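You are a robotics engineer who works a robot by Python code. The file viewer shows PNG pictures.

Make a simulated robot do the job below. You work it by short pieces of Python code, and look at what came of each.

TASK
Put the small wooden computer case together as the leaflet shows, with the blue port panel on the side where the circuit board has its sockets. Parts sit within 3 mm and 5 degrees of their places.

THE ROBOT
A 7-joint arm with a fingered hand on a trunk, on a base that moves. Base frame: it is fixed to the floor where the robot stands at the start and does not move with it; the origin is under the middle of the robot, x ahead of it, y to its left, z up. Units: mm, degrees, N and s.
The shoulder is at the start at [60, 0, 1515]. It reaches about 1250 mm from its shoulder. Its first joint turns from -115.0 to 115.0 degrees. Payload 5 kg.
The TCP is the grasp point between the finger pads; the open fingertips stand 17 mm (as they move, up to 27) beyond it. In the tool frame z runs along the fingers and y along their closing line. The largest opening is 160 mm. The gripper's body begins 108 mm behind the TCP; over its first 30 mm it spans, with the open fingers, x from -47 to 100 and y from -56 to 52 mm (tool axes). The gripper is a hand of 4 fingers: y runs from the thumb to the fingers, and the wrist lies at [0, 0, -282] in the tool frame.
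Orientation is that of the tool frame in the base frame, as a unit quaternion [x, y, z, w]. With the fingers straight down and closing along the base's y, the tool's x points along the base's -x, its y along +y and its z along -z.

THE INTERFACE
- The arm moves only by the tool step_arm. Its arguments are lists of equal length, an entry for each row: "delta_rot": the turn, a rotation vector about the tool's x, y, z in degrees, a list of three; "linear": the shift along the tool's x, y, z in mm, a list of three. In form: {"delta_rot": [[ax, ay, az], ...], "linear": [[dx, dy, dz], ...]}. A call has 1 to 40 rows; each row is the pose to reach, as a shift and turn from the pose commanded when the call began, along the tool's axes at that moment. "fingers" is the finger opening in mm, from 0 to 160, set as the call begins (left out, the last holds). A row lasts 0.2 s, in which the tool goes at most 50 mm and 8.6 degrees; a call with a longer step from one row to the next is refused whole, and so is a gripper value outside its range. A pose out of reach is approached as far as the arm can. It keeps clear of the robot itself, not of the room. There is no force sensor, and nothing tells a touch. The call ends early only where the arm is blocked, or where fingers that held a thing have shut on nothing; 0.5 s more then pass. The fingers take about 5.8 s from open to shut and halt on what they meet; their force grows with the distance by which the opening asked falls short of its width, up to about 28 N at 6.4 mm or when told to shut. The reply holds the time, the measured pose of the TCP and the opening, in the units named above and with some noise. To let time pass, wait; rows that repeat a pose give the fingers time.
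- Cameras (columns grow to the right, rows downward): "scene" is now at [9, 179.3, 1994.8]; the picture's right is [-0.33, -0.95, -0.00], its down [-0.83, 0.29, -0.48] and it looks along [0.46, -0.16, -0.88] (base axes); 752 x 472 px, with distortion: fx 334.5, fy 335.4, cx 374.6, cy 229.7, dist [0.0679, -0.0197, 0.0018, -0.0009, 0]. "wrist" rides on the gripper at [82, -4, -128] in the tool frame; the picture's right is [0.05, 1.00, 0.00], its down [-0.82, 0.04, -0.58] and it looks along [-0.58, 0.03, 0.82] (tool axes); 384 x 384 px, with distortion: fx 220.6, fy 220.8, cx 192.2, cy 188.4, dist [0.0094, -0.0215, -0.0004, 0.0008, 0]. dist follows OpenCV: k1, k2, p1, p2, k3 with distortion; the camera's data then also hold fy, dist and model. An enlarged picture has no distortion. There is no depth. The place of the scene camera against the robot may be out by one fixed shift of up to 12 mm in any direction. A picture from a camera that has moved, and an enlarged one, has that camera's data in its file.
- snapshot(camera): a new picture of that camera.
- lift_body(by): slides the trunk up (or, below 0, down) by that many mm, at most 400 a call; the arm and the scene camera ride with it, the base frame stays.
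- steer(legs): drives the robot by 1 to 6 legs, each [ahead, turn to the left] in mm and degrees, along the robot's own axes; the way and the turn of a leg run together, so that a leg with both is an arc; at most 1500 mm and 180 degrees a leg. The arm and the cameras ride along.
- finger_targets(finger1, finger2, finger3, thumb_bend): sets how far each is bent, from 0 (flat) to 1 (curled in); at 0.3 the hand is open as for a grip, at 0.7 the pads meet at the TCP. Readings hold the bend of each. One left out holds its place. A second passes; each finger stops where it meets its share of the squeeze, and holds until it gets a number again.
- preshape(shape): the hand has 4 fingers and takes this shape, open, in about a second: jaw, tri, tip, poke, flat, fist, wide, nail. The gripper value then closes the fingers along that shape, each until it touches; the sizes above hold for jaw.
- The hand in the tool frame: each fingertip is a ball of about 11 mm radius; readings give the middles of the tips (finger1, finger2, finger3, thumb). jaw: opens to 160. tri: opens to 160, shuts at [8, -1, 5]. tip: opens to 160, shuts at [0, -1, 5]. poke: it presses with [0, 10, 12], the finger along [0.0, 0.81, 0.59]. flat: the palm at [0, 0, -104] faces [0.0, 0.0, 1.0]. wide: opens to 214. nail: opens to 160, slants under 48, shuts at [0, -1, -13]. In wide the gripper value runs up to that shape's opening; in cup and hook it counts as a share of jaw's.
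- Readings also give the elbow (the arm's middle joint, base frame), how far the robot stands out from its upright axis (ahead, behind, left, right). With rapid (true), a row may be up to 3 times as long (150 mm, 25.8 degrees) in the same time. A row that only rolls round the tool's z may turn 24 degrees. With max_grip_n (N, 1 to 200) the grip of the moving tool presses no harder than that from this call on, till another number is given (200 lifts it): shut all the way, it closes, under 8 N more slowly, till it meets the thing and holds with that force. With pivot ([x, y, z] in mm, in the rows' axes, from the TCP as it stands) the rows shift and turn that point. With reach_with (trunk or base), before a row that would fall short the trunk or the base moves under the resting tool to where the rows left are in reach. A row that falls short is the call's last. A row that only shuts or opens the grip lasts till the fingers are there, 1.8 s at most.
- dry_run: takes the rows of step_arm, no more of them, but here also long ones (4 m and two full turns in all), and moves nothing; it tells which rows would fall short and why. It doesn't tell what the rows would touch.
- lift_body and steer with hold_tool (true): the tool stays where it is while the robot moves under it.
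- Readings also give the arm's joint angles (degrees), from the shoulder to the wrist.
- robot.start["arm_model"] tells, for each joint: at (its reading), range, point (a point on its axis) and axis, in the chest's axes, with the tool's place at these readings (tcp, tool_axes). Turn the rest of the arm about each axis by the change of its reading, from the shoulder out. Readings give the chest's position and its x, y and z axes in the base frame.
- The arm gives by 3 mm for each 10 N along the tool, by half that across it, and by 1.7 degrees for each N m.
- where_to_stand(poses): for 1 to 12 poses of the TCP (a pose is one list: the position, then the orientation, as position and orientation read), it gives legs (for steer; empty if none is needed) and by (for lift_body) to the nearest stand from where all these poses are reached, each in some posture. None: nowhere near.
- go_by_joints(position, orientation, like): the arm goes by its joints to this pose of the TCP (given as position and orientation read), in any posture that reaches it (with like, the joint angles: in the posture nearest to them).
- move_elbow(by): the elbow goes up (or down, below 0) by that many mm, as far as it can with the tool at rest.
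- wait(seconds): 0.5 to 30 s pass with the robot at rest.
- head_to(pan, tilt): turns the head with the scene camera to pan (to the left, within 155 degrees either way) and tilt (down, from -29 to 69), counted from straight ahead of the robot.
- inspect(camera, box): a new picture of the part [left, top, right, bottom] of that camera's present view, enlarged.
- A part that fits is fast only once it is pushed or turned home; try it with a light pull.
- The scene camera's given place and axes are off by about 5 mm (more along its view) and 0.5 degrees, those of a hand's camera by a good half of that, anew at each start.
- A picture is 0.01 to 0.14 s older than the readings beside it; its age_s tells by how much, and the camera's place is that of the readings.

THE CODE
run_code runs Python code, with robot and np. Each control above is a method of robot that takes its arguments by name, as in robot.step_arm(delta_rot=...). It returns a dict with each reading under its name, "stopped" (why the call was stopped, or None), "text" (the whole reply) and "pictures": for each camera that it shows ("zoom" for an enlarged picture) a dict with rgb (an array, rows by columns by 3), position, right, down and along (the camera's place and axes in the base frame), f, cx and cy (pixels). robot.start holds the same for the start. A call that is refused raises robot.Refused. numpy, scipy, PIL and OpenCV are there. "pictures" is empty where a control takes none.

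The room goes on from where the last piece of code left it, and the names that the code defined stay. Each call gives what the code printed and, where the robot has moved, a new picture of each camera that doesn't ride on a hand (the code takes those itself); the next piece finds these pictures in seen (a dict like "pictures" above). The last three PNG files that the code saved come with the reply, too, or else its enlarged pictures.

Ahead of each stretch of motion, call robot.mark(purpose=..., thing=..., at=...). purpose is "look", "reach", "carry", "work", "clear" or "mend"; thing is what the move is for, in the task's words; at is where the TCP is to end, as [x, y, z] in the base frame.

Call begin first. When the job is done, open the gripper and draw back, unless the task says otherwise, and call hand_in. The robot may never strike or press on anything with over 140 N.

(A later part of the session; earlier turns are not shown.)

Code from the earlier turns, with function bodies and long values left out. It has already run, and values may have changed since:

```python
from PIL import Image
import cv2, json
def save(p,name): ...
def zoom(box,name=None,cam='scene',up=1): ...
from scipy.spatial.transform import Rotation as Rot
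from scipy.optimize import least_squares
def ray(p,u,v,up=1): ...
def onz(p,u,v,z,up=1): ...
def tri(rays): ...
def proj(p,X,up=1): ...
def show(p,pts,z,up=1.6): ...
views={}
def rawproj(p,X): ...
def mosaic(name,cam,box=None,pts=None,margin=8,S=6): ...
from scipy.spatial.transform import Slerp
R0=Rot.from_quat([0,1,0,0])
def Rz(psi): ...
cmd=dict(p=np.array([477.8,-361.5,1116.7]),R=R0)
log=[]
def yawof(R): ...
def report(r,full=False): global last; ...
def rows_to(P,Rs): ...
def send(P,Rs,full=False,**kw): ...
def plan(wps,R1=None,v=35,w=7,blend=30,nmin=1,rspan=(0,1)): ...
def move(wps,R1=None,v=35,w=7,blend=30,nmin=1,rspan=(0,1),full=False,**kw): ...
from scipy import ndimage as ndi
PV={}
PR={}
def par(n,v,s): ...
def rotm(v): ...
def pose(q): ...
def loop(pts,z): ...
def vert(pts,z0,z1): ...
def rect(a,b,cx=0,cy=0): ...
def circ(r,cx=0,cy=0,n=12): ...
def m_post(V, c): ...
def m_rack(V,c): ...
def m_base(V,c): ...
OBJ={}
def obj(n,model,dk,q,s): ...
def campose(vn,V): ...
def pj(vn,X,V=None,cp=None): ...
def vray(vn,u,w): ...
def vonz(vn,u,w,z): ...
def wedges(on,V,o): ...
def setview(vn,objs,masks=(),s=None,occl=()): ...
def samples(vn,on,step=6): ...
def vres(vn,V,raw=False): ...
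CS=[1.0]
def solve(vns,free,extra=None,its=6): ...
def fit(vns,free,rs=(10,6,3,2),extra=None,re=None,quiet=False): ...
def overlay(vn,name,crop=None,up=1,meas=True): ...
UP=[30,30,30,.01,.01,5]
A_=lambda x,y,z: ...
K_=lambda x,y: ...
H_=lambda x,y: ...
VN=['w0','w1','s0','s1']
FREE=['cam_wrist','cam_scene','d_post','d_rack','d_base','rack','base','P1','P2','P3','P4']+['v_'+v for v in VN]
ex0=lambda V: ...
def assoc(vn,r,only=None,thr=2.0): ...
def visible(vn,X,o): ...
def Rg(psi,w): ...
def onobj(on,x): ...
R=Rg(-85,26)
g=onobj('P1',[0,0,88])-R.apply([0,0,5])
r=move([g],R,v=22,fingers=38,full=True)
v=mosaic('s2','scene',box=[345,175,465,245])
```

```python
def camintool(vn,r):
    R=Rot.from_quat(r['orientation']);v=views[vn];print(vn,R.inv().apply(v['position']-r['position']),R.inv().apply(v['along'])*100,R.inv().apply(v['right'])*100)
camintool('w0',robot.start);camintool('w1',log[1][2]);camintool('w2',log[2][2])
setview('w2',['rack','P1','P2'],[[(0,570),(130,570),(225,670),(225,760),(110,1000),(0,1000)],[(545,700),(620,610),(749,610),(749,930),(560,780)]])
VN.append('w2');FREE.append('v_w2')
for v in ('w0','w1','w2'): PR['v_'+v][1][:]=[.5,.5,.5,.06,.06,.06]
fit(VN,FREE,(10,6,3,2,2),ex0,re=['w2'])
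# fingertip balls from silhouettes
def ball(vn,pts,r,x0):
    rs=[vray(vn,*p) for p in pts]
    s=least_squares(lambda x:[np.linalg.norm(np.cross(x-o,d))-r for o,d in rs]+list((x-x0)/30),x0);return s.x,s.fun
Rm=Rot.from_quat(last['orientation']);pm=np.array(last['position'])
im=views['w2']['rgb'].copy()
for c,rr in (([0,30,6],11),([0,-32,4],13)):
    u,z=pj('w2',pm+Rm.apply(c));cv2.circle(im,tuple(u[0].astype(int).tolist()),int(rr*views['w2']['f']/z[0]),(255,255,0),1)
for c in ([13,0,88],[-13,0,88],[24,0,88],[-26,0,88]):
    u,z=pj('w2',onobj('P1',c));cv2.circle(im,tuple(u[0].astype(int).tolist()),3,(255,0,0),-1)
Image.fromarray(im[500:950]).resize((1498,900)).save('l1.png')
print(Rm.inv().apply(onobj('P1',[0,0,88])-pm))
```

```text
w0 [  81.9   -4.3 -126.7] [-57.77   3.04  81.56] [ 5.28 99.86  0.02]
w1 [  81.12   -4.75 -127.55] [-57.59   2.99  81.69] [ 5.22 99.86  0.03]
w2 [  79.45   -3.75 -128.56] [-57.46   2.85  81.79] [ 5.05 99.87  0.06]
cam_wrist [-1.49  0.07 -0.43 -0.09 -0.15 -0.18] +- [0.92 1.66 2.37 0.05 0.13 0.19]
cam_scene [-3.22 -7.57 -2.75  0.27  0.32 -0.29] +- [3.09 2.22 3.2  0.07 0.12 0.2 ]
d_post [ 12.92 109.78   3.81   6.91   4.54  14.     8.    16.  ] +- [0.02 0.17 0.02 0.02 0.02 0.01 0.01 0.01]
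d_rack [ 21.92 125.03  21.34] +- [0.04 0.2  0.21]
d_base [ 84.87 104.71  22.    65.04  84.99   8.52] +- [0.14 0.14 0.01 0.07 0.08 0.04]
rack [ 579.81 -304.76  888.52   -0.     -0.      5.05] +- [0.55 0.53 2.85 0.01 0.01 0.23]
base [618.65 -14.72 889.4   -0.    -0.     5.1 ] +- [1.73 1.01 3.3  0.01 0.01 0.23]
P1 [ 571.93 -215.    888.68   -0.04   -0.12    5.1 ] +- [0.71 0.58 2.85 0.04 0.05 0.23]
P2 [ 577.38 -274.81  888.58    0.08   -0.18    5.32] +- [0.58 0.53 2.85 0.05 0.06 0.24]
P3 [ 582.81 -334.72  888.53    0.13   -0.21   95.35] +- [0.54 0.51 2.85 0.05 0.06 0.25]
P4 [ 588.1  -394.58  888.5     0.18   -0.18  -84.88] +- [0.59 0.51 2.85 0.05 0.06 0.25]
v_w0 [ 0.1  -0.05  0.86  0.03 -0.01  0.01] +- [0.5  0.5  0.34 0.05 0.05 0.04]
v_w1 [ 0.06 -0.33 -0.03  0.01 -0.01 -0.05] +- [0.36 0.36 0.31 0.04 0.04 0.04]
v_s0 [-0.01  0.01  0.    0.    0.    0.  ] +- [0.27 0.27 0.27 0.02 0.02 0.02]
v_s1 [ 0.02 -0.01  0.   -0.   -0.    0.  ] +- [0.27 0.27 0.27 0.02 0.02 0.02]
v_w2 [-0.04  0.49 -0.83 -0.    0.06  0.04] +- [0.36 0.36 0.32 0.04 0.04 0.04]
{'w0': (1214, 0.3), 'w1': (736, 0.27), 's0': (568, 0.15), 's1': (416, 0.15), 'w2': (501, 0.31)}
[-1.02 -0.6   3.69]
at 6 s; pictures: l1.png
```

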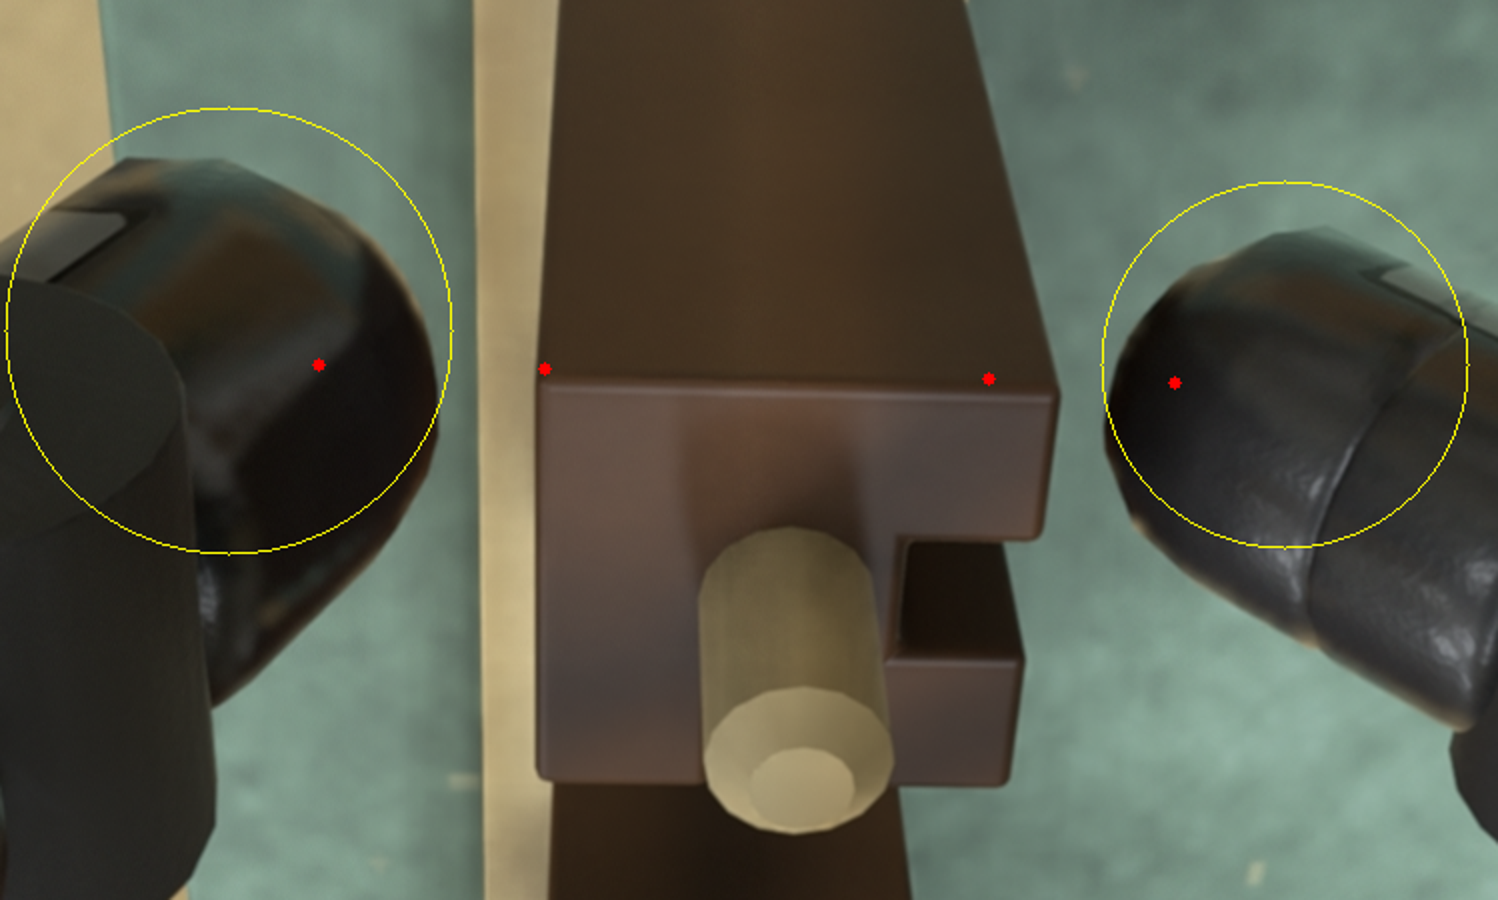

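```python
def grip(w,n=1,**kw): return send([cmd['p']]*n,[cmd['R']]*n,full=True,fingers=w,**kw)
r=grip(0,max_grip_n=20)
v=mosaic('w3','wrist',box=[130,80,255,260]);save(v,'l1.png');camintool('w3',r)
FM=lambda v,dx=0:[[(np.array(p)+[v['cx']-views['w2']['cx']+s*dx,v['cy']-views['w2']['cy']]) for p in pg] for s,pg in ((1,[(-900,570),(130,570),(225,670),(225,760),(110,1000),(-900,1500)]),(-1,[(545,700),(620,610),(1649,610),(1649,1500),(749,930),(560,780)]))]
obj('P1g',m_post,'d_post',PV['P1'],[5,5,5,3,3,5])
setview('w3',['rack','P1g','P2'],FM(v,55))
fit(['w3'],['P1g','v_w3'],(16,10,6,3,2));print(PV['P1'])
overlay('w3','l1.png')
```

```text
t 8.2 stop None cmd [ 571.65 -214.75  980.23] pos [ 572.2 -213.6  980.5] dRot [ 0.15 -0.05 -0.22] w 22.5
 tips [[30.1, 111.7, -4.3], [0.1, 19.3, 6.1], [-29.8, 110.3, -4.0], [0.1, -23.1, 2.9]] bend [0.13, 0.66, 0.13, 0.64] 
 J [23.3, 61.3, -0.1, 113.2, 21.4, 3.8, -49.5] elbow [480.2, -179.3, 1718.3] chest [1.0, -0.2, 1513.7]
w3 [  79.55   -3.74 -128.56] [-57.49   2.88  81.78] [ 5.04 99.87  0.02]
P1g [ 571.96 -215.02  889.3     0.     -0.39    6.28] +- [0.08 0.08 0.16 0.06 0.04 0.14]
v_w3 [-0.13  0.01 -0.73  0.02  0.03  0.03] +- [0.08 0.13 0.06 0.03 0.02 0.02]
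{'w3': (482, 0.3)}
[ 571.93 -215.    888.68   -0.04   -0.12    5.1 ]
at 8 s; pictures: scene, l1.png
```

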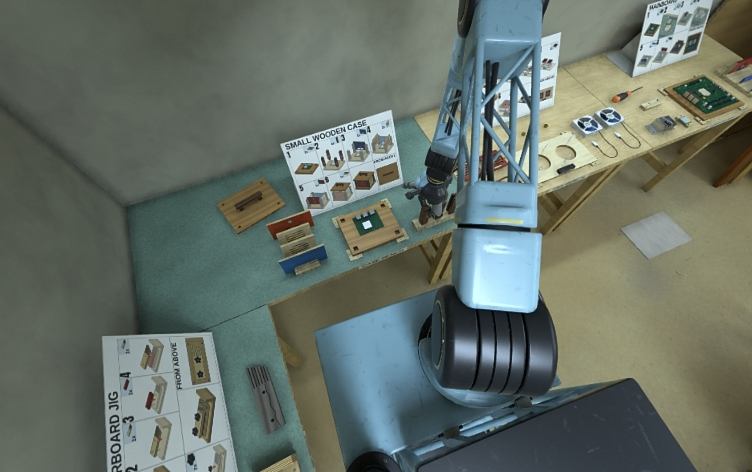

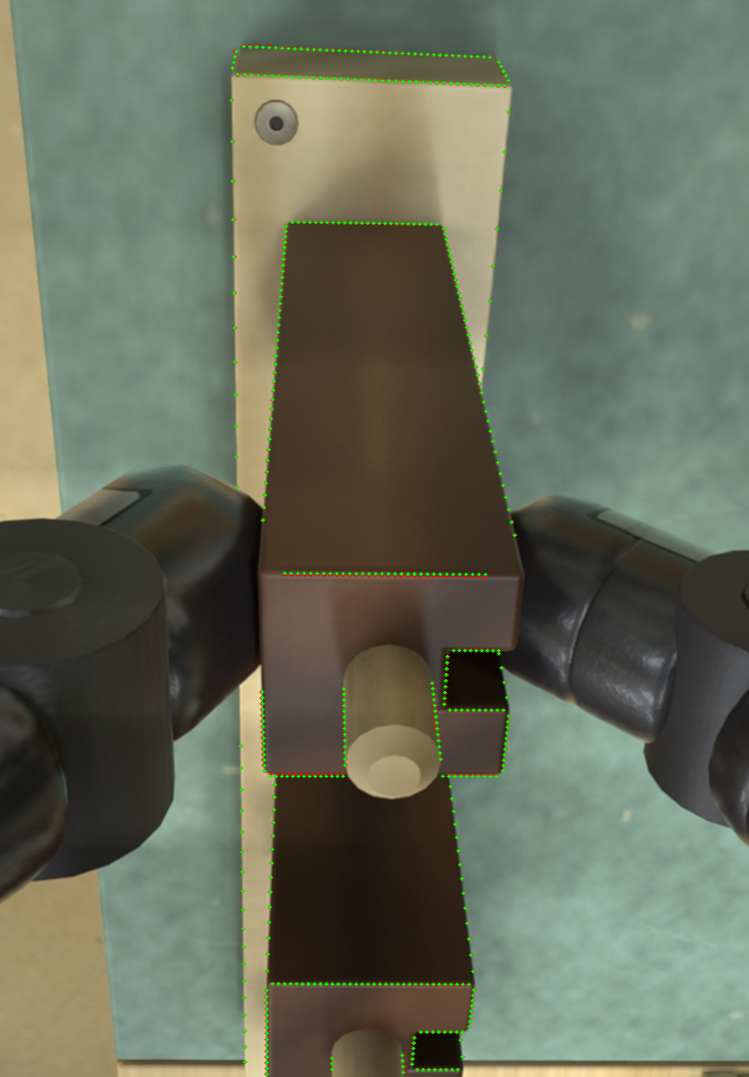

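```python
def hole(c): 
    s={'NL':(-1,1),'NR':(-1,-1),'FR':(1,-1),'FL':(1,1)}[c];return onobj('base',[s[0]*PV['d_base'][3],s[1]*PV['d_base'][4],0])
Z=np.array([0,0,1.])
off=cmd['p']-PV['P1g'][:3];tgt=hole('NL')+off;print(tgt)
robot.mark(purpose='carry',thing='first corner post',at=tgt.tolist())
p=cmd['p'].copy()
P,Rs=plan([p+Z*65,tgt+Z*65,tgt+Z*32],Rg(-86,26),v=35,blend=35,rspan=(.2,.8))
P=[p+Z*3]+P;Rs=[cmd['R']]+Rs
print(np.array(P)[:6]-p)
r=send(P,Rs,full=True)
v=mosaic('w4','wrist',box=[130,80,330,290]);save(v,'l1.png');camintool('w4',r)
v=mosaic('s4','scene',box=[320,190,490,268]);Image.fromarray(cv2.resize(v['rgb'],None,fx=1.6,fy=1.6,interpolation=cv2.INTER_CUBIC)).save('l2.png')
```

```text
[546.01  64.42 980.32]
[[ 0.    0.    3.  ]
 [ 0.    0.    8.92]
 [-0.    0.01 32.71]
 [-1.22 13.31 60.8 ]
 [-4.15 45.23 65.01]
 [-7.15 77.8  65.03]]
t 10.3 stop stopped in row 8: the held thing left the tool; the commanded pose is now the measured one cmd [ 546.01   64.42 1012.32] pos [ 560.4  -82.5 1047. ] dRot [ 0.08 -0.14  0.46] w 3.4
 tips [[30.3, 123.4, -14.3], [0.1, 9.4, 5.7], [-30.1, 123.1, -13.4], [-0.2, -15.8, 3.6]] bend [0.03, 0.7, 0.03, 0.68] 
 J [9.4, 52.3, -0.3, 123.8, 26.0, 1.7, -39.8] elbow [475.9, -69.0, 1784.5] chest [-0.5, -0.8, 1516.6]
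clock: 10.3
position: [560.4, -82.5, 1047.0]
orientation: [0.679, 0.734, 0.016, 0.014]
gripper_width: 3.4
shape: tip
bend: [0.03, 0.7, 0.03, 0.68]
fingertips: [[30.3, 123.4, -14.3], [0.1, 9.4, 5.7], [-30.1, 123.1, -13.4], [-0.2, -15.8, 3.6]]
joint angles: [9.4, 52.3, -0.3, 123.8, 26.0, 1.7, -39.8]
elbow: [475.9, -69.0, 1784.5]
joints allow a turn about the tool's z of: [260.0, -240.0]
trunk travel left (down, up): [-870.0, 120.0]
robot x, y, heading: [2.1, -2.1, -0.1]
stands out: [701.0, 310.0, 350.0, 350.0]
chest position: [-0.5, -0.8, 1516.6]
chest axes: [[1.0, -0.0002, -0.0001], [0.0002, 1.0, 0.0008], [0.0001, -0.0008, 1.0]]
head pan, tilt: [-19.0, 61.2]
stopped in row 8: the held thing left the tool; the commanded pose is now the measured one
w4 [  79.95   -2.97 -128.45] [-57.77   2.54  81.59] [ 4.76 99.88  0.26]
at 10 s; pictures: scene, l1.png, l2.png
```

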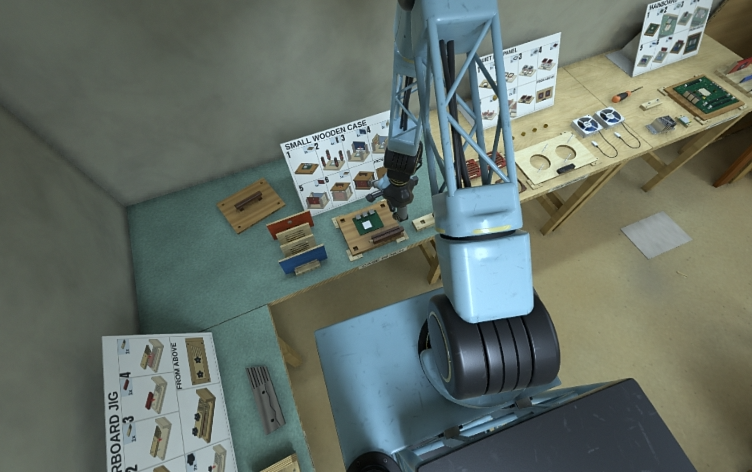

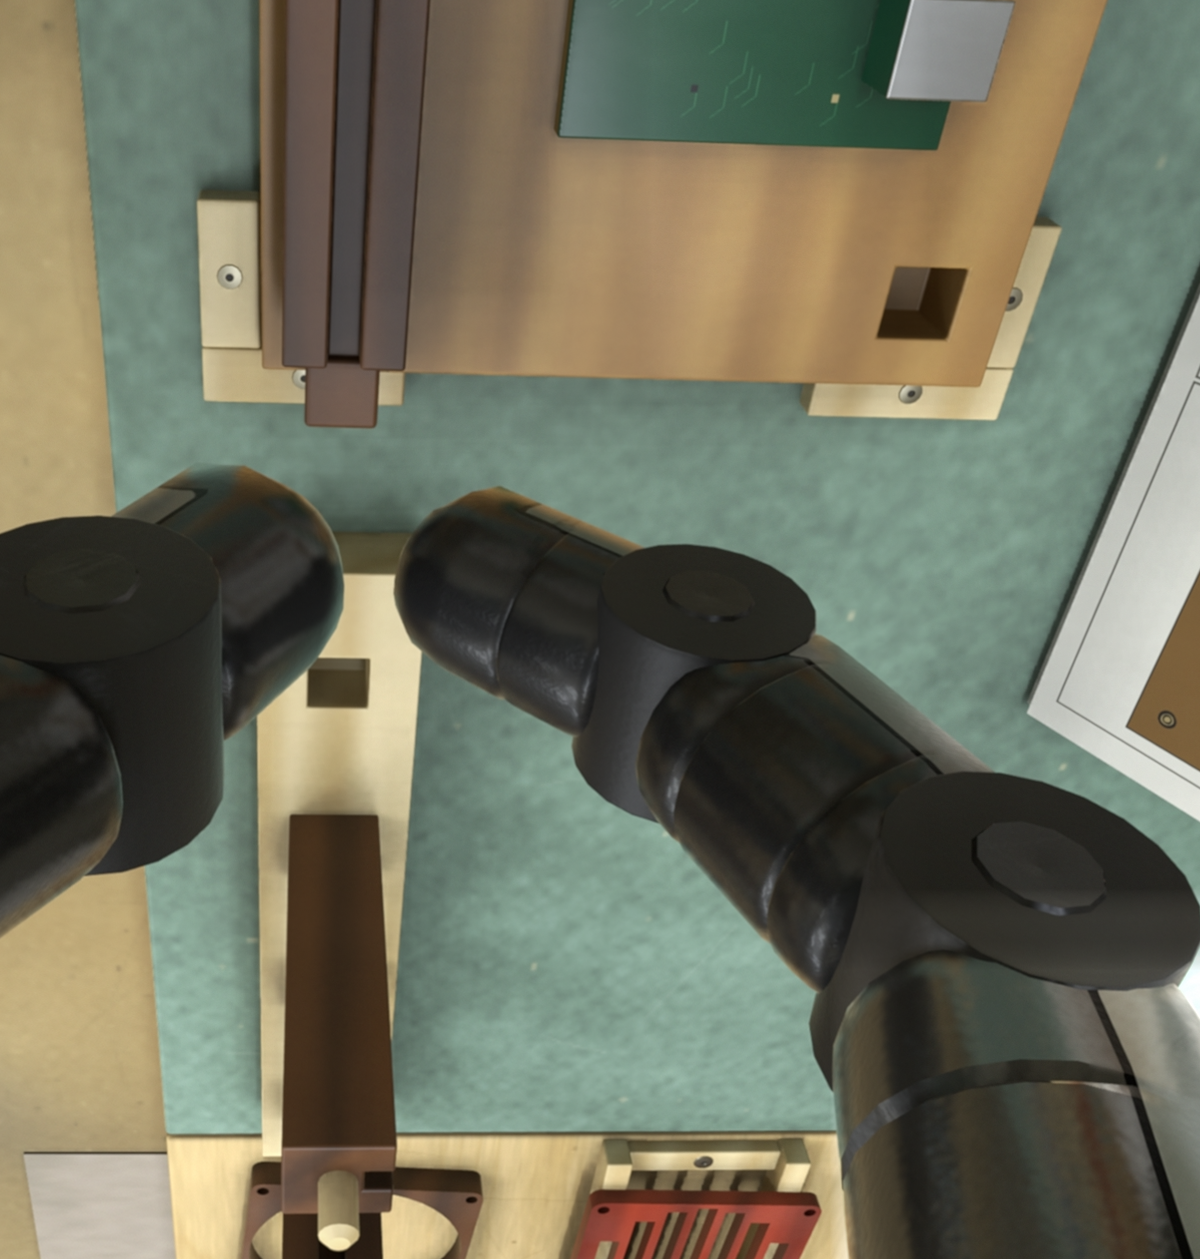

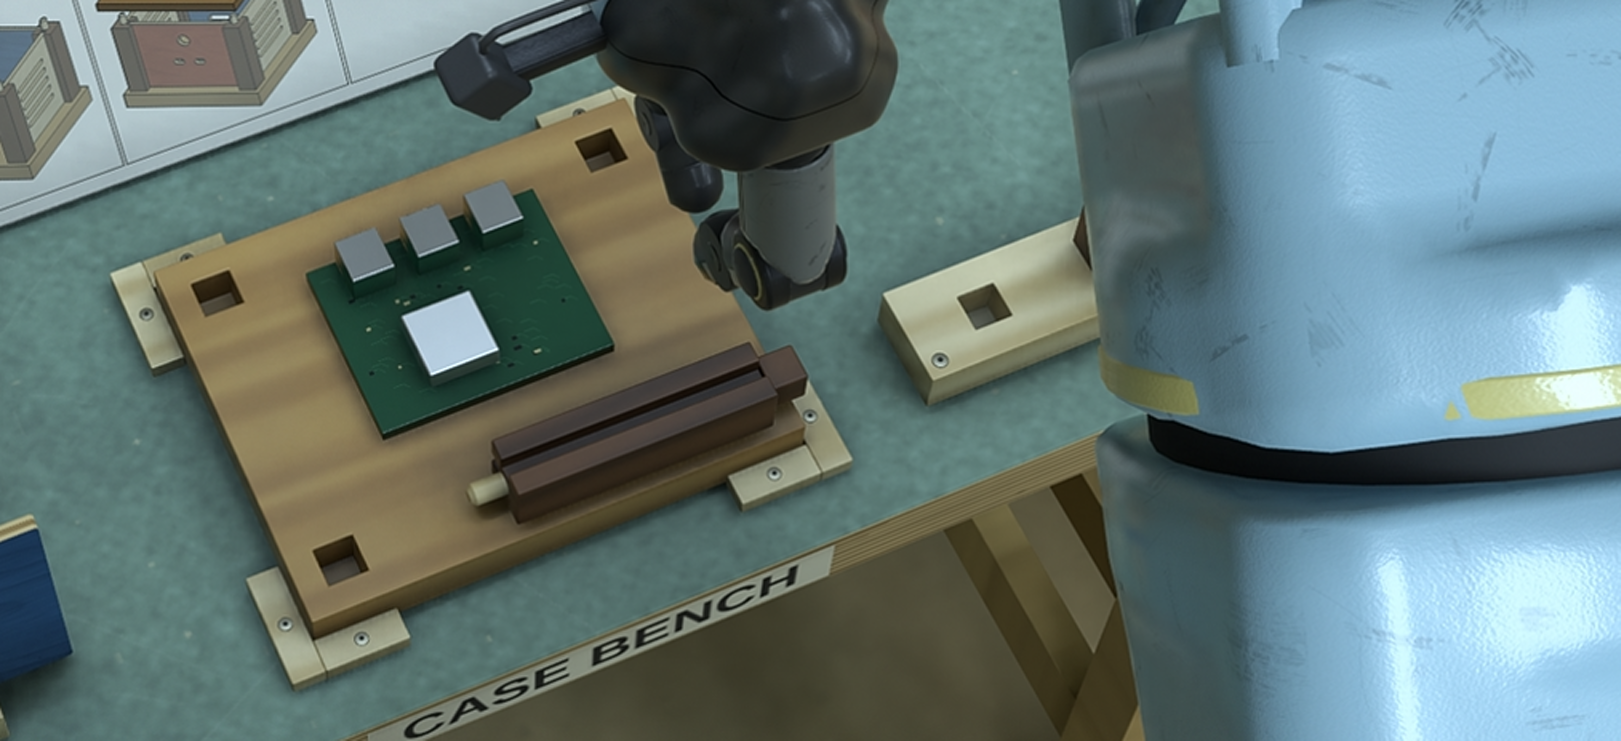

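```python
cmd['p']=np.array(last['position'],float);cmd['R']=Rot.from_quat(last['orientation'])
v=mosaic('w4','wrist',box=[140,0,330,290]);camintool('w4',last)
v=mosaic('s4','scene',box=[320,125,445,268])
def m_postT(V,c):
    E,B=m_post(V,c);t,L=V['d_post'][6:8];o=rect(t,t)
    return np.concatenate([E,loop(o,-L),vert(o,-L,0)]),B+[(-t,t,-t,t,-L,0)]
c=vonz('s4',*(np.array([763,361])/1.6+[0,views['s4']['cy']-(views['s4']['cy']-(190-125)*6)]),888.5+26);print(c)
save(views['w4'],'l1.png');Image.fromarray(cv2.resize(v['rgb'],None,fx=1.6,fy=1.6,interpolation=cv2.INTER_CUBIC)).save('l2.png')
```

```text
w4 [  79.95   -2.97 -128.45] [-57.77   2.54  81.59] [ 4.76 99.88  0.26]
Traceback (most recent call last):
  File "code15", line 8, in <module>
    c=vonz('s4',*(np.array([763,361])/1.6+[0,views['s4']['cy']-(views['s4']['cy']-(190-125)*6)]),888.5+26);print(c)
  File "code10", line 46, in vonz
    o,d=vray(vn,u,w);return o+d*(z-o[2])/d[2]
        ~~~~^^^^^^^^
  File "code10", line 44, in vray
    v=views[vn];o,A=campose(vn,PV);d=A@np.array([(u-v['cx'])/v['f'],(w-v['cy'])/v['f'],1]);return o,d/np.linalg.norm(d)
                    ~~~~~~~^^^^^^^
  File "code10", line 38, in campose
    A=v['A'];c=V['cam_'+v['cam']];e=V['v_'+vn]
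                                    ~^^^^^^^^^
KeyError: 'v_s4'
at 10 s; pictures: 166_zoom.png, 167_zoom.png, 168_zoom.png
```

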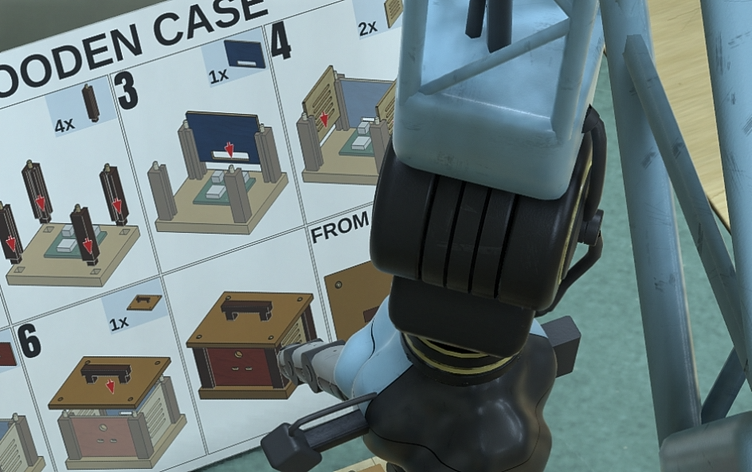

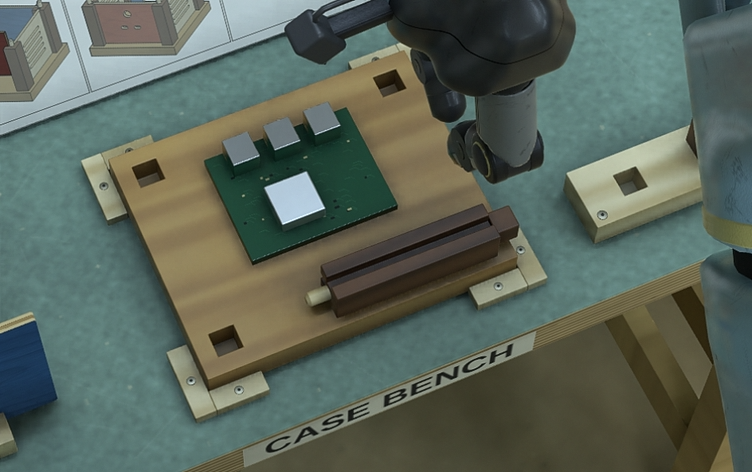

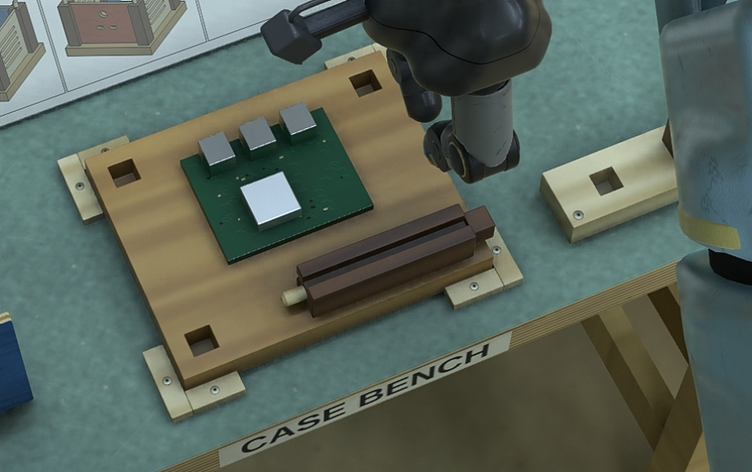

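```python
obj('L',m_postT,'d_post',[563,-118,901.5,-90*np.cos(.1),-90*np.sin(.1),5.7],[10,10,10,5,5,5])
PR['d_post'][1][6:8]=[1,2];PV['d_post'][7]=14
v=views['w4']
def FM(v,dx=0): return [[(np.array(p)+[v['cx']-views['w2']['cx']+s*dx,v['cy']-views['w2']['cy']]) for p in pg] for s,pg in ((1,[(-900,800),(-200,620),(130,570),(225,670),(225,760),(110,1000),(-900,1500)]),(-1,[(545,700),(620,600),(1000,690),(1649,1000),(1649,1500),(1100,1300),(749,930),(560,780)]))]
setview('w4',['base','rack','L','P2'],FM(v,135),s=[1,1,1,.2,.2,.2])
setview('s4',['base','rack','L'],[[(280,0),(750,0),(750,700),(700,700),(695,520),(550,575),(470,575),(405,470),(280,450)]],s=[1,1,1,.1,.1,.1])
fit(['w4','s4'],['L','v_w4','v_s4'],(20,14,10,6,3,2))
VN+=['w4','s4'];FREE+=['L','v_w4','v_s4']
for v in ('w0','w1','w2'): PR['v_'+v][1][:]=[.8,.8,.8,.08,.08,.08]
fit(VN,FREE,(5,3,2,2),ex0,re=['w4','s4'])
overlay('w4','l1.png',(0,0,1150,1450));overlay('s4','l2.png',(0,380,750,850),2)
print(pose(PV['L'])[1])
```

```text
L [ 560.6  -114.45  901.6   -90.21   -7.3     4.99] +- [0.06 0.05 0.17 0.12 0.04 0.2 ]
v_w4 [-1.48  0.75  0.34  0.21  0.01  0.34] +- [0.15 0.24 0.18 0.05 0.03 0.02]
v_s4 [-0.13 -0.23  0.07  0.02 -0.01  0.04] +- [0.75 0.84 0.69 0.04 0.04 0.03]
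{'w4': (651, 0.33), 's4': (391, 0.18)}
cam_wrist [-1.37  0.   -0.91 -0.1  -0.22 -0.13] +- [1.   1.63 2.33 0.06 0.13 0.17]
cam_scene [-5.   -8.5  -2.32  0.25  0.41 -0.19] +- [2.84 1.98 2.74 0.06 0.11 0.18]
d_post [ 12.92 109.55   3.82   6.92   4.54  14.     7.97  15.34] +- [0.02 0.12 0.01 0.02 0.01 0.01 0.04 0.09]
d_rack [ 21.91 124.98  21.3 ] +- [0.03 0.14 0.18]
d_base [ 84.9  104.75  22.    65.08  85.04   8.55] +- [0.1  0.11 0.01 0.07 0.08 0.02]
rack [ 579.49 -304.77  889.12   -0.     -0.      4.96] +- [0.75 0.73 2.77 0.01 0.01 0.21]
base [619.63 -15.22 888.68  -0.    -0.     4.99] +- [1.3  0.78 2.77 0.01 0.01 0.21]
P1 [ 571.77 -215.05  889.32   -0.04   -0.05    5.01] +- [0.82 0.74 2.76 0.04 0.06 0.22]
P2 [ 577.09 -274.9   889.23    0.07   -0.07    5.2 ] +- [0.76 0.73 2.77 0.05 0.06 0.22]
P3 [ 582.45 -334.77  889.14    0.16   -0.13   95.27] +- [0.76 0.72 2.77 0.05 0.07 0.23]
P4 [ 587.64 -394.61  889.12    0.22   -0.1   -84.98] +- [0.81 0.72 2.77 0.05 0.07 0.23]
v_w0 [ 0.26 -0.2   0.98  0.09  0.01  0.01] +- [0.78 0.78 0.47 0.06 0.06 0.05]
v_w1 [ 0.4  -0.69  0.03  0.01  0.04 -0.08] +- [0.5  0.5  0.43 0.05 0.05 0.05]
v_s0 [-0.01  0.02 -0.    0.    0.    0.  ] +- [0.27 0.27 0.27 0.02 0.02 0.02]
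v_s1 [ 0.01 -0.01 -0.01  0.   -0.   -0.  ] +- [0.27 0.27 0.27 0.02 0.02 0.02]
v_w2 [ 0.15  0.26 -0.8  -0.04  0.11  0.02] +- [0.5  0.5  0.43 0.05 0.05 0.05]
L [ 560.99 -114.23  901.92  -90.44   -7.      4.72] +- [1.01 0.78 2.77 0.1  0.32 0.29]
v_w4 [-0.74  1.4  -0.33  0.01 -0.02  0.22] +- [0.62 0.53 0.46 0.06 0.06 0.06]
v_s4 [ 0.09 -0.12  0.16  0.02  0.    0.04] +- [0.78 0.85 0.71 0.04 0.04 0.03]
{'w0': (1214, 0.31), 'w1': (736, 0.27), 's0': (568, 0.15), 's1': (416, 0.14), 'w2': (501, 0.29), 'w4': (674, 0.23), 's4': (399, 0.18)}
[[ 1.   -0.   -0.08]
 [ 0.08 -0.01  1.  ]
 [-0.01 -1.   -0.01]]
at 10 s; pictures: l1.png, l2.png
```

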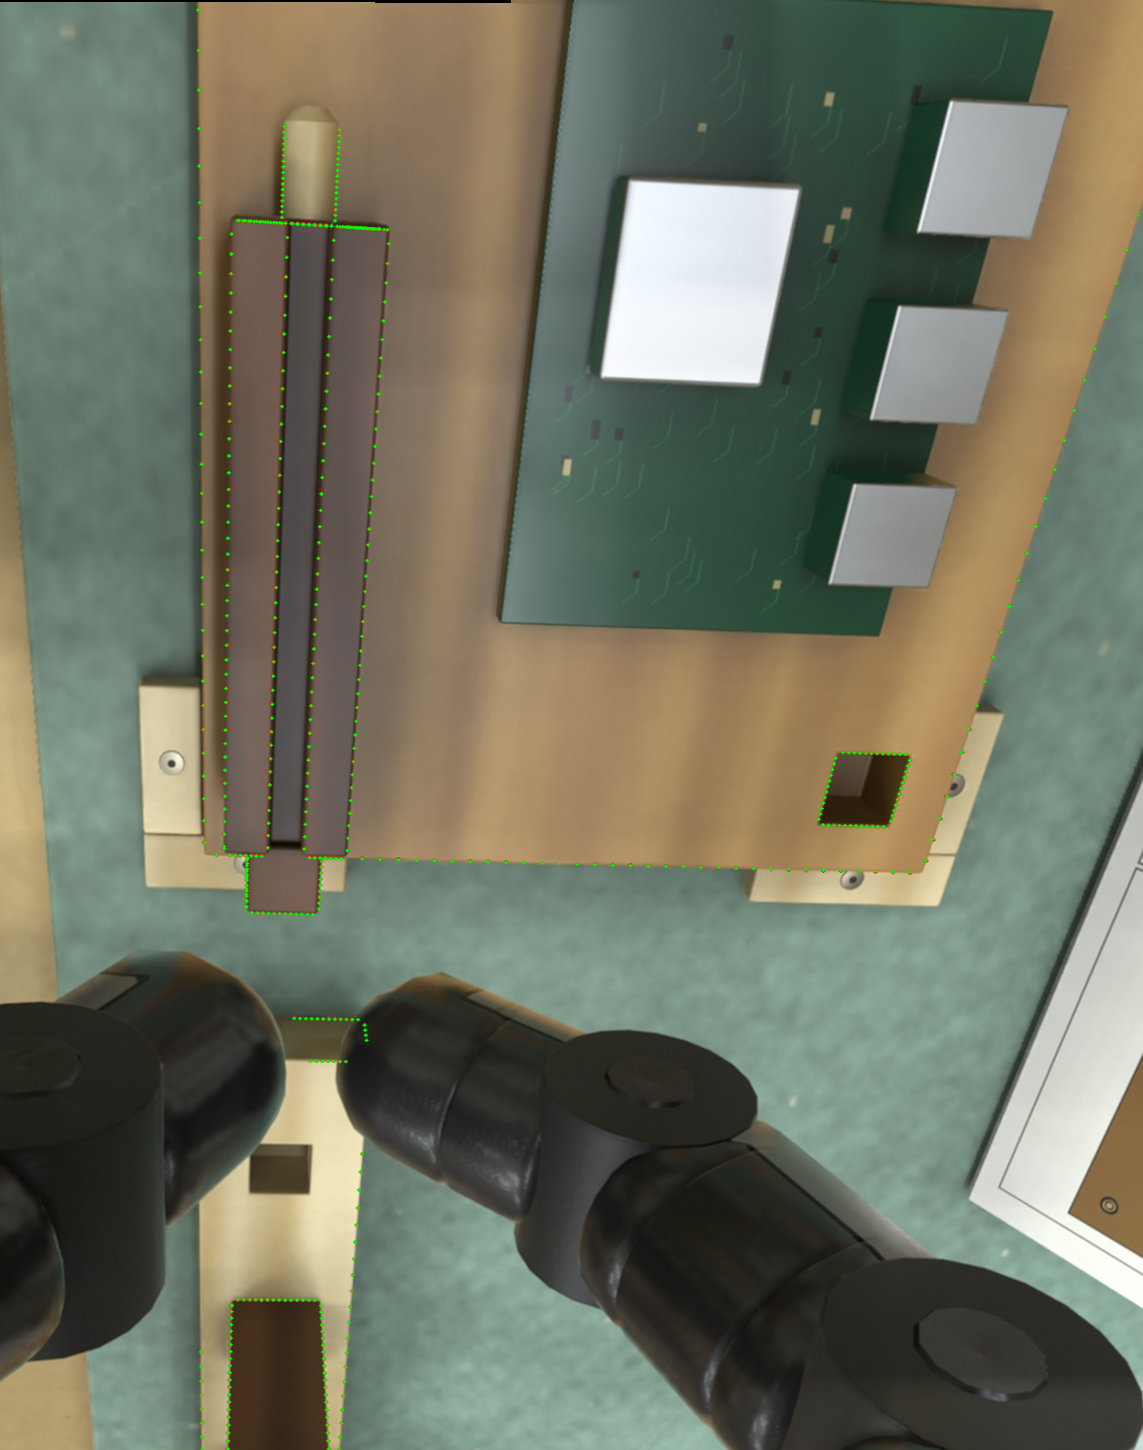

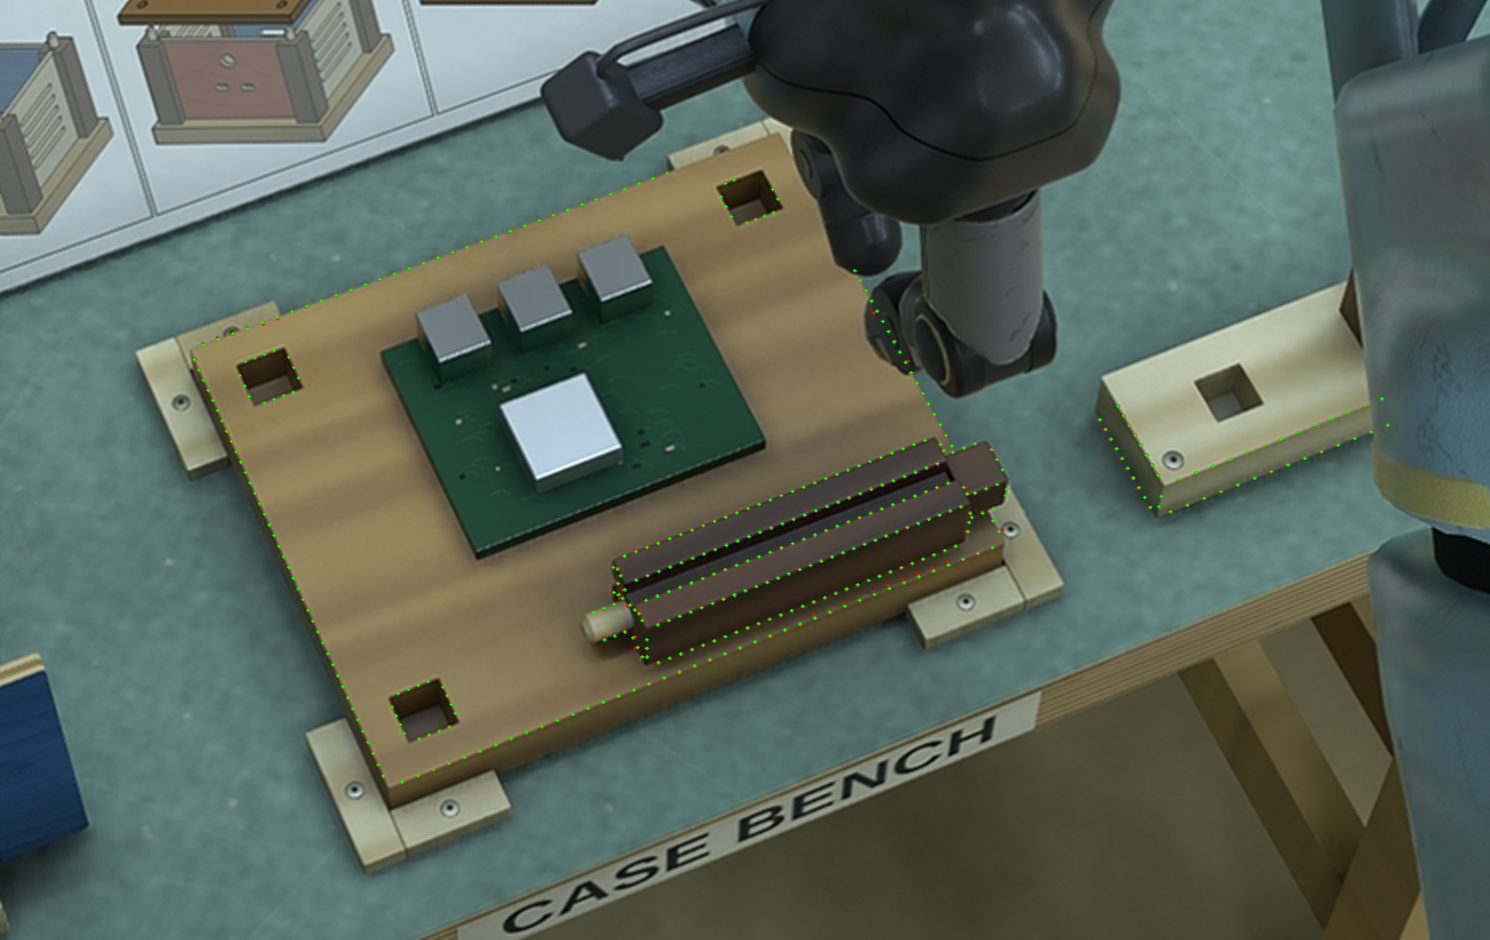

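```python
z=zoom([345,125,470,203],'l1.png',up=1.6)
Rm=cmd['R'];pm=cmd['p']
def toolray(vn,u,w):
    o,d=vray(vn,u,w);return Rm.inv().apply(o-pm),Rm.inv().apply(d)
im=cv2.resize(views['s4']['rgb'],None,fx=2,fy=2,interpolation=cv2.INTER_CUBIC)
for zz in (-104,-138,-167,-212,-282):
    u,_=pj('s4',pm+Rm.apply([[x,y,zz] for x,y in rect(50,50)]));cv2.polylines(im,[(u*2).astype(np.int32)],True,(255,255,0),1)
    u,_=pj('s4',pm+Rm.apply([0,0,zz]));cv2.circle(im,tuple((u[0]*2).astype(int).tolist()),3,(255,0,0),-1)
for c in ([80,-5,-128],[0,-15.8,3.6],[0,12,6]):
    u,_=pj('s4',pm+Rm.apply(c));cv2.circle(im,tuple((u[0]*2).astype(int).tolist()),3,(0,255,0),-1)
Image.fromarray(im[200:1200,400:1400]).save('l1.png')
tL,RL=pose(PV['L']);psiL=np.degrees(np.arctan2(RL[1,2],RL[0,2]))-180;print(psiL)
def Rh(psi): return Rot.from_euler('z',psi,degrees=True)*Rot.from_matrix(np.c_[[0,0,1],[0,-1,0],[1,0,0]])
gL=onobj('L',[0,0,68]);gL[2]=904.5;print(gL,hole('FL'))
P=[gL,gL+Z*150,hole('FL')+Z*170,hole('FL')+Z*68,hole('FL')+Z*200+[-40,0,0]];Rs=[Rz(psiL),Rz(psiL),Rh(5),Rh(5),Rh(5)]
print(robot.dry_run(**rows_to(P,Rs))['text'])
am=robot.start['arm_model']
def fk(q,chest=np.array([0.9,-.3,1513.7])):
    R=np.eye(3);t=np.zeros(3);pts=[]
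    for a,a0,p,ax in zip(q,am['at'],am['point'],am['axis']):
        p=np.array(p);pts.append(R@p+t+chest);Rj=rotm(np.array(ax)*(a-a0));t=t+R@(p-Rj@p);R=R@Rj
    return R@np.array(am['tcp'])+t+chest,Rot.from_matrix(R@np.array(am['tool_axes']).T),np.array(pts)
def ik(p,R,q0,chest=np.array([0.9,-.3,1513.7])):
    lo,hi=np.array(am['range']).T
    f=lambda q:(lambda a:np.r_[a[0]-p,(a[1]*R.inv()).as_rotvec()*500,(q-q0)*.01])(fk(q,chest))
    s=least_squares(f,np.clip(q0,lo+.01,hi-.01),bounds=(lo,hi));return s.x,np.abs(s.fun[:6]).max()
print(fk(last['joint angles'])[0],last['position'])
q=np.array(last['joint angles'])
for a in np.linspace(0,1,6):
    q,e=ik(P[1]*(1-a)+P[2]*a,Slerp([0,1],Rot.concatenate([Rs[1],Rs[2]]))(a),q);print(q,round(e,1),fk(q)[2][5])
q,e=ik(P[3],Rs[3],q);print(q,e,fk(q)[2])
```

```text
-85.57250490095335
[555.74 -46.44 904.5 ] [677.07  75.15 888.68]
every row is in reach
fingertips at the last pose, as now bent (base frame): [[634.0, -49.0, 1119.0], [644.0, 66.0, 1089.0], [634.0, -49.0, 1059.0], [640.0, 91.0, 1089.0]]
[ 561.6   -83.05 1046.67] [560.4, -82.5, 1047.0]
[  2.54  51.39  -3.09 124.04  27.77   5.21 -36.57] 0.0 [ 555.71  -46.36 1336.2 ]
[ 34.75  57.16  25.54 128.36  17.7  -12.09 -29.97] 0.0 [ 510.86  -85.96 1320.85]
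[ 56.02  73.78  41.29 131.32   2.55 -27.89 -23.08] 0.0 [ 460.49  -99.83 1275.88]
[ 69.33  95.    46.85 131.27 -15.8  -39.63 -17.95] 0.0 [ 417.46  -81.41 1209.18]
[ 78.31 116.51  46.97 126.99 -38.71 -46.26  -9.24] 0.0 [ 393.33  -29.67 1132.35]
[ 79.97 133.45  46.27 118.25 -62.75 -55.45   8.14] 0.0 [ 396.43   50.68 1058.75]
[ 77.84 136.72  42.74 105.21 -73.   -55.74  20.92] 0.0004724932796455099 [[  60.8    -0.1  1413.8 ]
 [  60.79   -0.1  1513.8 ]
 [  82.39 -100.51 1404.75]
 [ 156.73 -305.89 1128.61]
 [ 241.71 -205.68 1049.15]
 [ 396.43   50.7   956.74]
 [ 466.17   56.74  956.68]]
at 10 s; pictures: scene, l1.png
```

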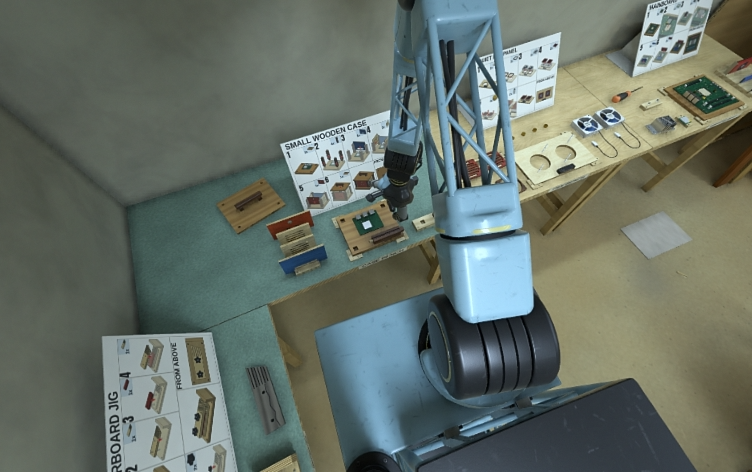

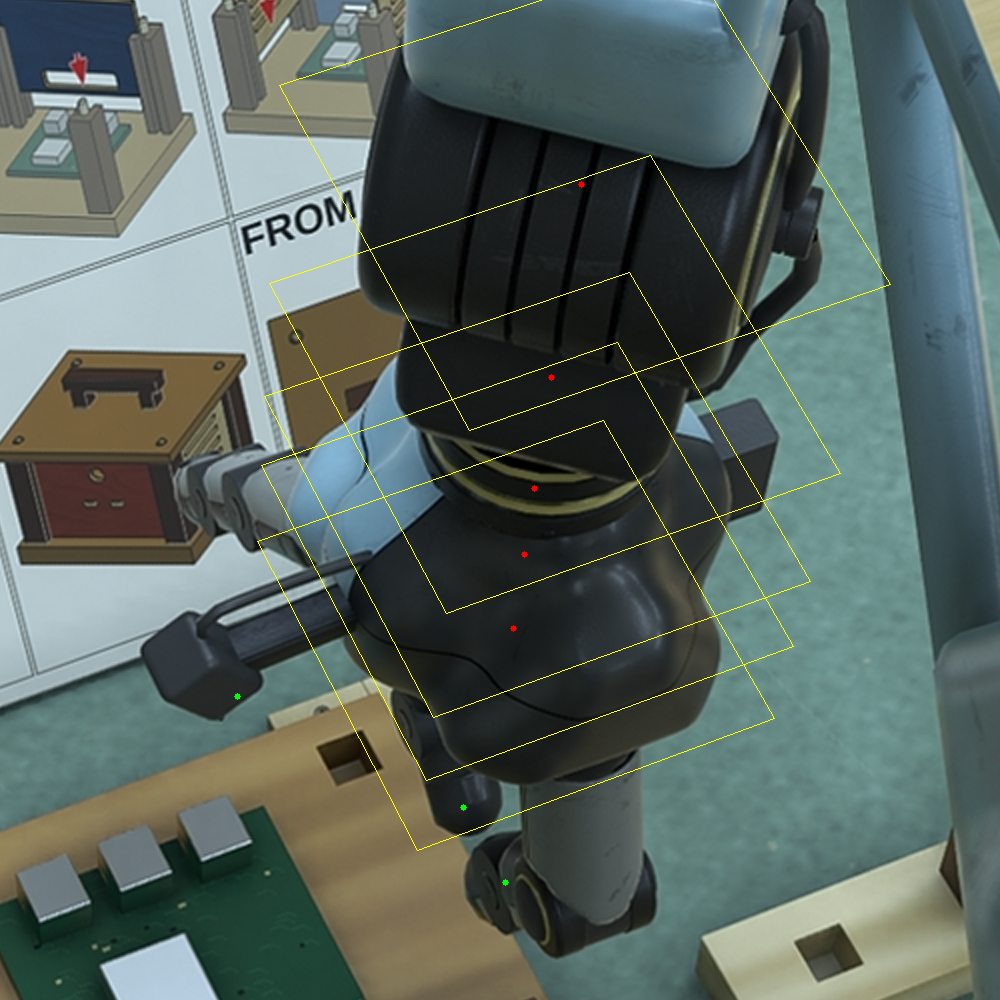

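```python
for q in [(779,437),(755,398),(762,508)]:
    o,d=toolray('s4',(q[0]+400)/2,(q[1]+200)/2)
    print([ (o+d*(zz-o[2])/d[2]).round(0) for zz in(-110,-125,-140,-155,-170,-185)])
```

```text
[array([ -88.,   24., -110.]), array([ -81.,   15., -125.]), array([ -74.,    6., -140.]), array([ -67.,   -2., -155.]), array([ -61.,  -11., -170.]), array([ -54.,  -20., -185.])]
[array([ -88.,   38., -110.]), array([ -81.,   29., -125.]), array([ -74.,   20., -140.]), array([ -67.,   11., -155.]), array([ -60.,    2., -170.]), array([ -54.,   -7., -185.])]
[array([ -74.,    6., -110.]), array([ -67.,   -3., -125.]), array([ -60.,  -11., -140.]), array([ -54.,  -20., -155.]), array([ -47.,  -28., -170.]), array([ -41.,  -37., -185.])]
at 10 s; pictures: none, as the robot has not moved
```

```python
def send(P,Rs,full=False,**kw):
    r=robot.step_arm(**rows_to(P,Rs),**kw)
    cmd['p']=np.array(P[-1],float);cmd['R']=Rs[-1]
    report(r,full)
    if r['stopped']:
        print(r['text'])
        if 'now the measured' in r['stopped']: cmd['p']=np.array(r['position'],float);cmd['R']=Rot.from_quat(r['orientation'])
    return r
gL=onobj('L',[0,0,74]);gL[2]=904.5
robot.mark(purpose='mend',thing='fallen corner post',at=gL.tolist())
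r=robot.preshape(shape='jaw');report(r,True)
r=move([gL+Z*60,gL],Rz(psiL),fingers=40,nmin=22,full=True)
def look(n,wbox=None,sbox=None,sup=2):
    if wbox: v=mosaic('w'+n,'wrist',box=wbox);v['read']=last;v['cmd']=dict(cmd);save(v,'l1.png')
    if sbox: v=mosaic('s'+n,'scene',box=sbox);Image.fromarray(cv2.resize(v['rgb'],None,fx=sup,fy=sup,interpolation=cv2.INTER_CUBIC)).save('l2.png')
look('5',[105,60,280,300],[325,192,445,265])
```

```text
t 11.2 stop None cmd [ 560.4  -82.5 1047. ] pos [ 560.7  -81.7 1047.8] dRot [ 0.08  0.08 -0.16] w 159.7
 tips [[30.1, 92.3, 5.4], [0.1, 85.3, 9.0], [-30.1, 93.5, 4.4], [-0.2, -86.2, 6.9]] bend [0.28, 0.33, 0.28, 0.32] 
 J [9.5, 52.3, -0.2, 123.8, 25.9, 1.8, -39.9] elbow [477.4, -71.2, 1785.9] chest [0.2, 0.8, 1516.1]
t 16.3 stop None cmd [555.28 -40.46 904.5 ] pos [554.5 -39.7 906.5] dRot [-0.17  0.16 -0.05] w 40.6
 tips [[29.8, 29.5, 5.1], [0.7, 30.7, 6.2], [-30.8, 29.5, 5.7], [-0.1, -33.2, 4.2]] bend [0.6, 0.6, 0.6, 0.6] 
 J [6.0, 69.4, 1.6, 114.1, 26.7, -3.7, -36.4] elbow [539.9, -48.7, 1648.1] chest [0.1, 0.8, 1516.1]
at 16 s; pictures: scene, l1.png, l2.png
```

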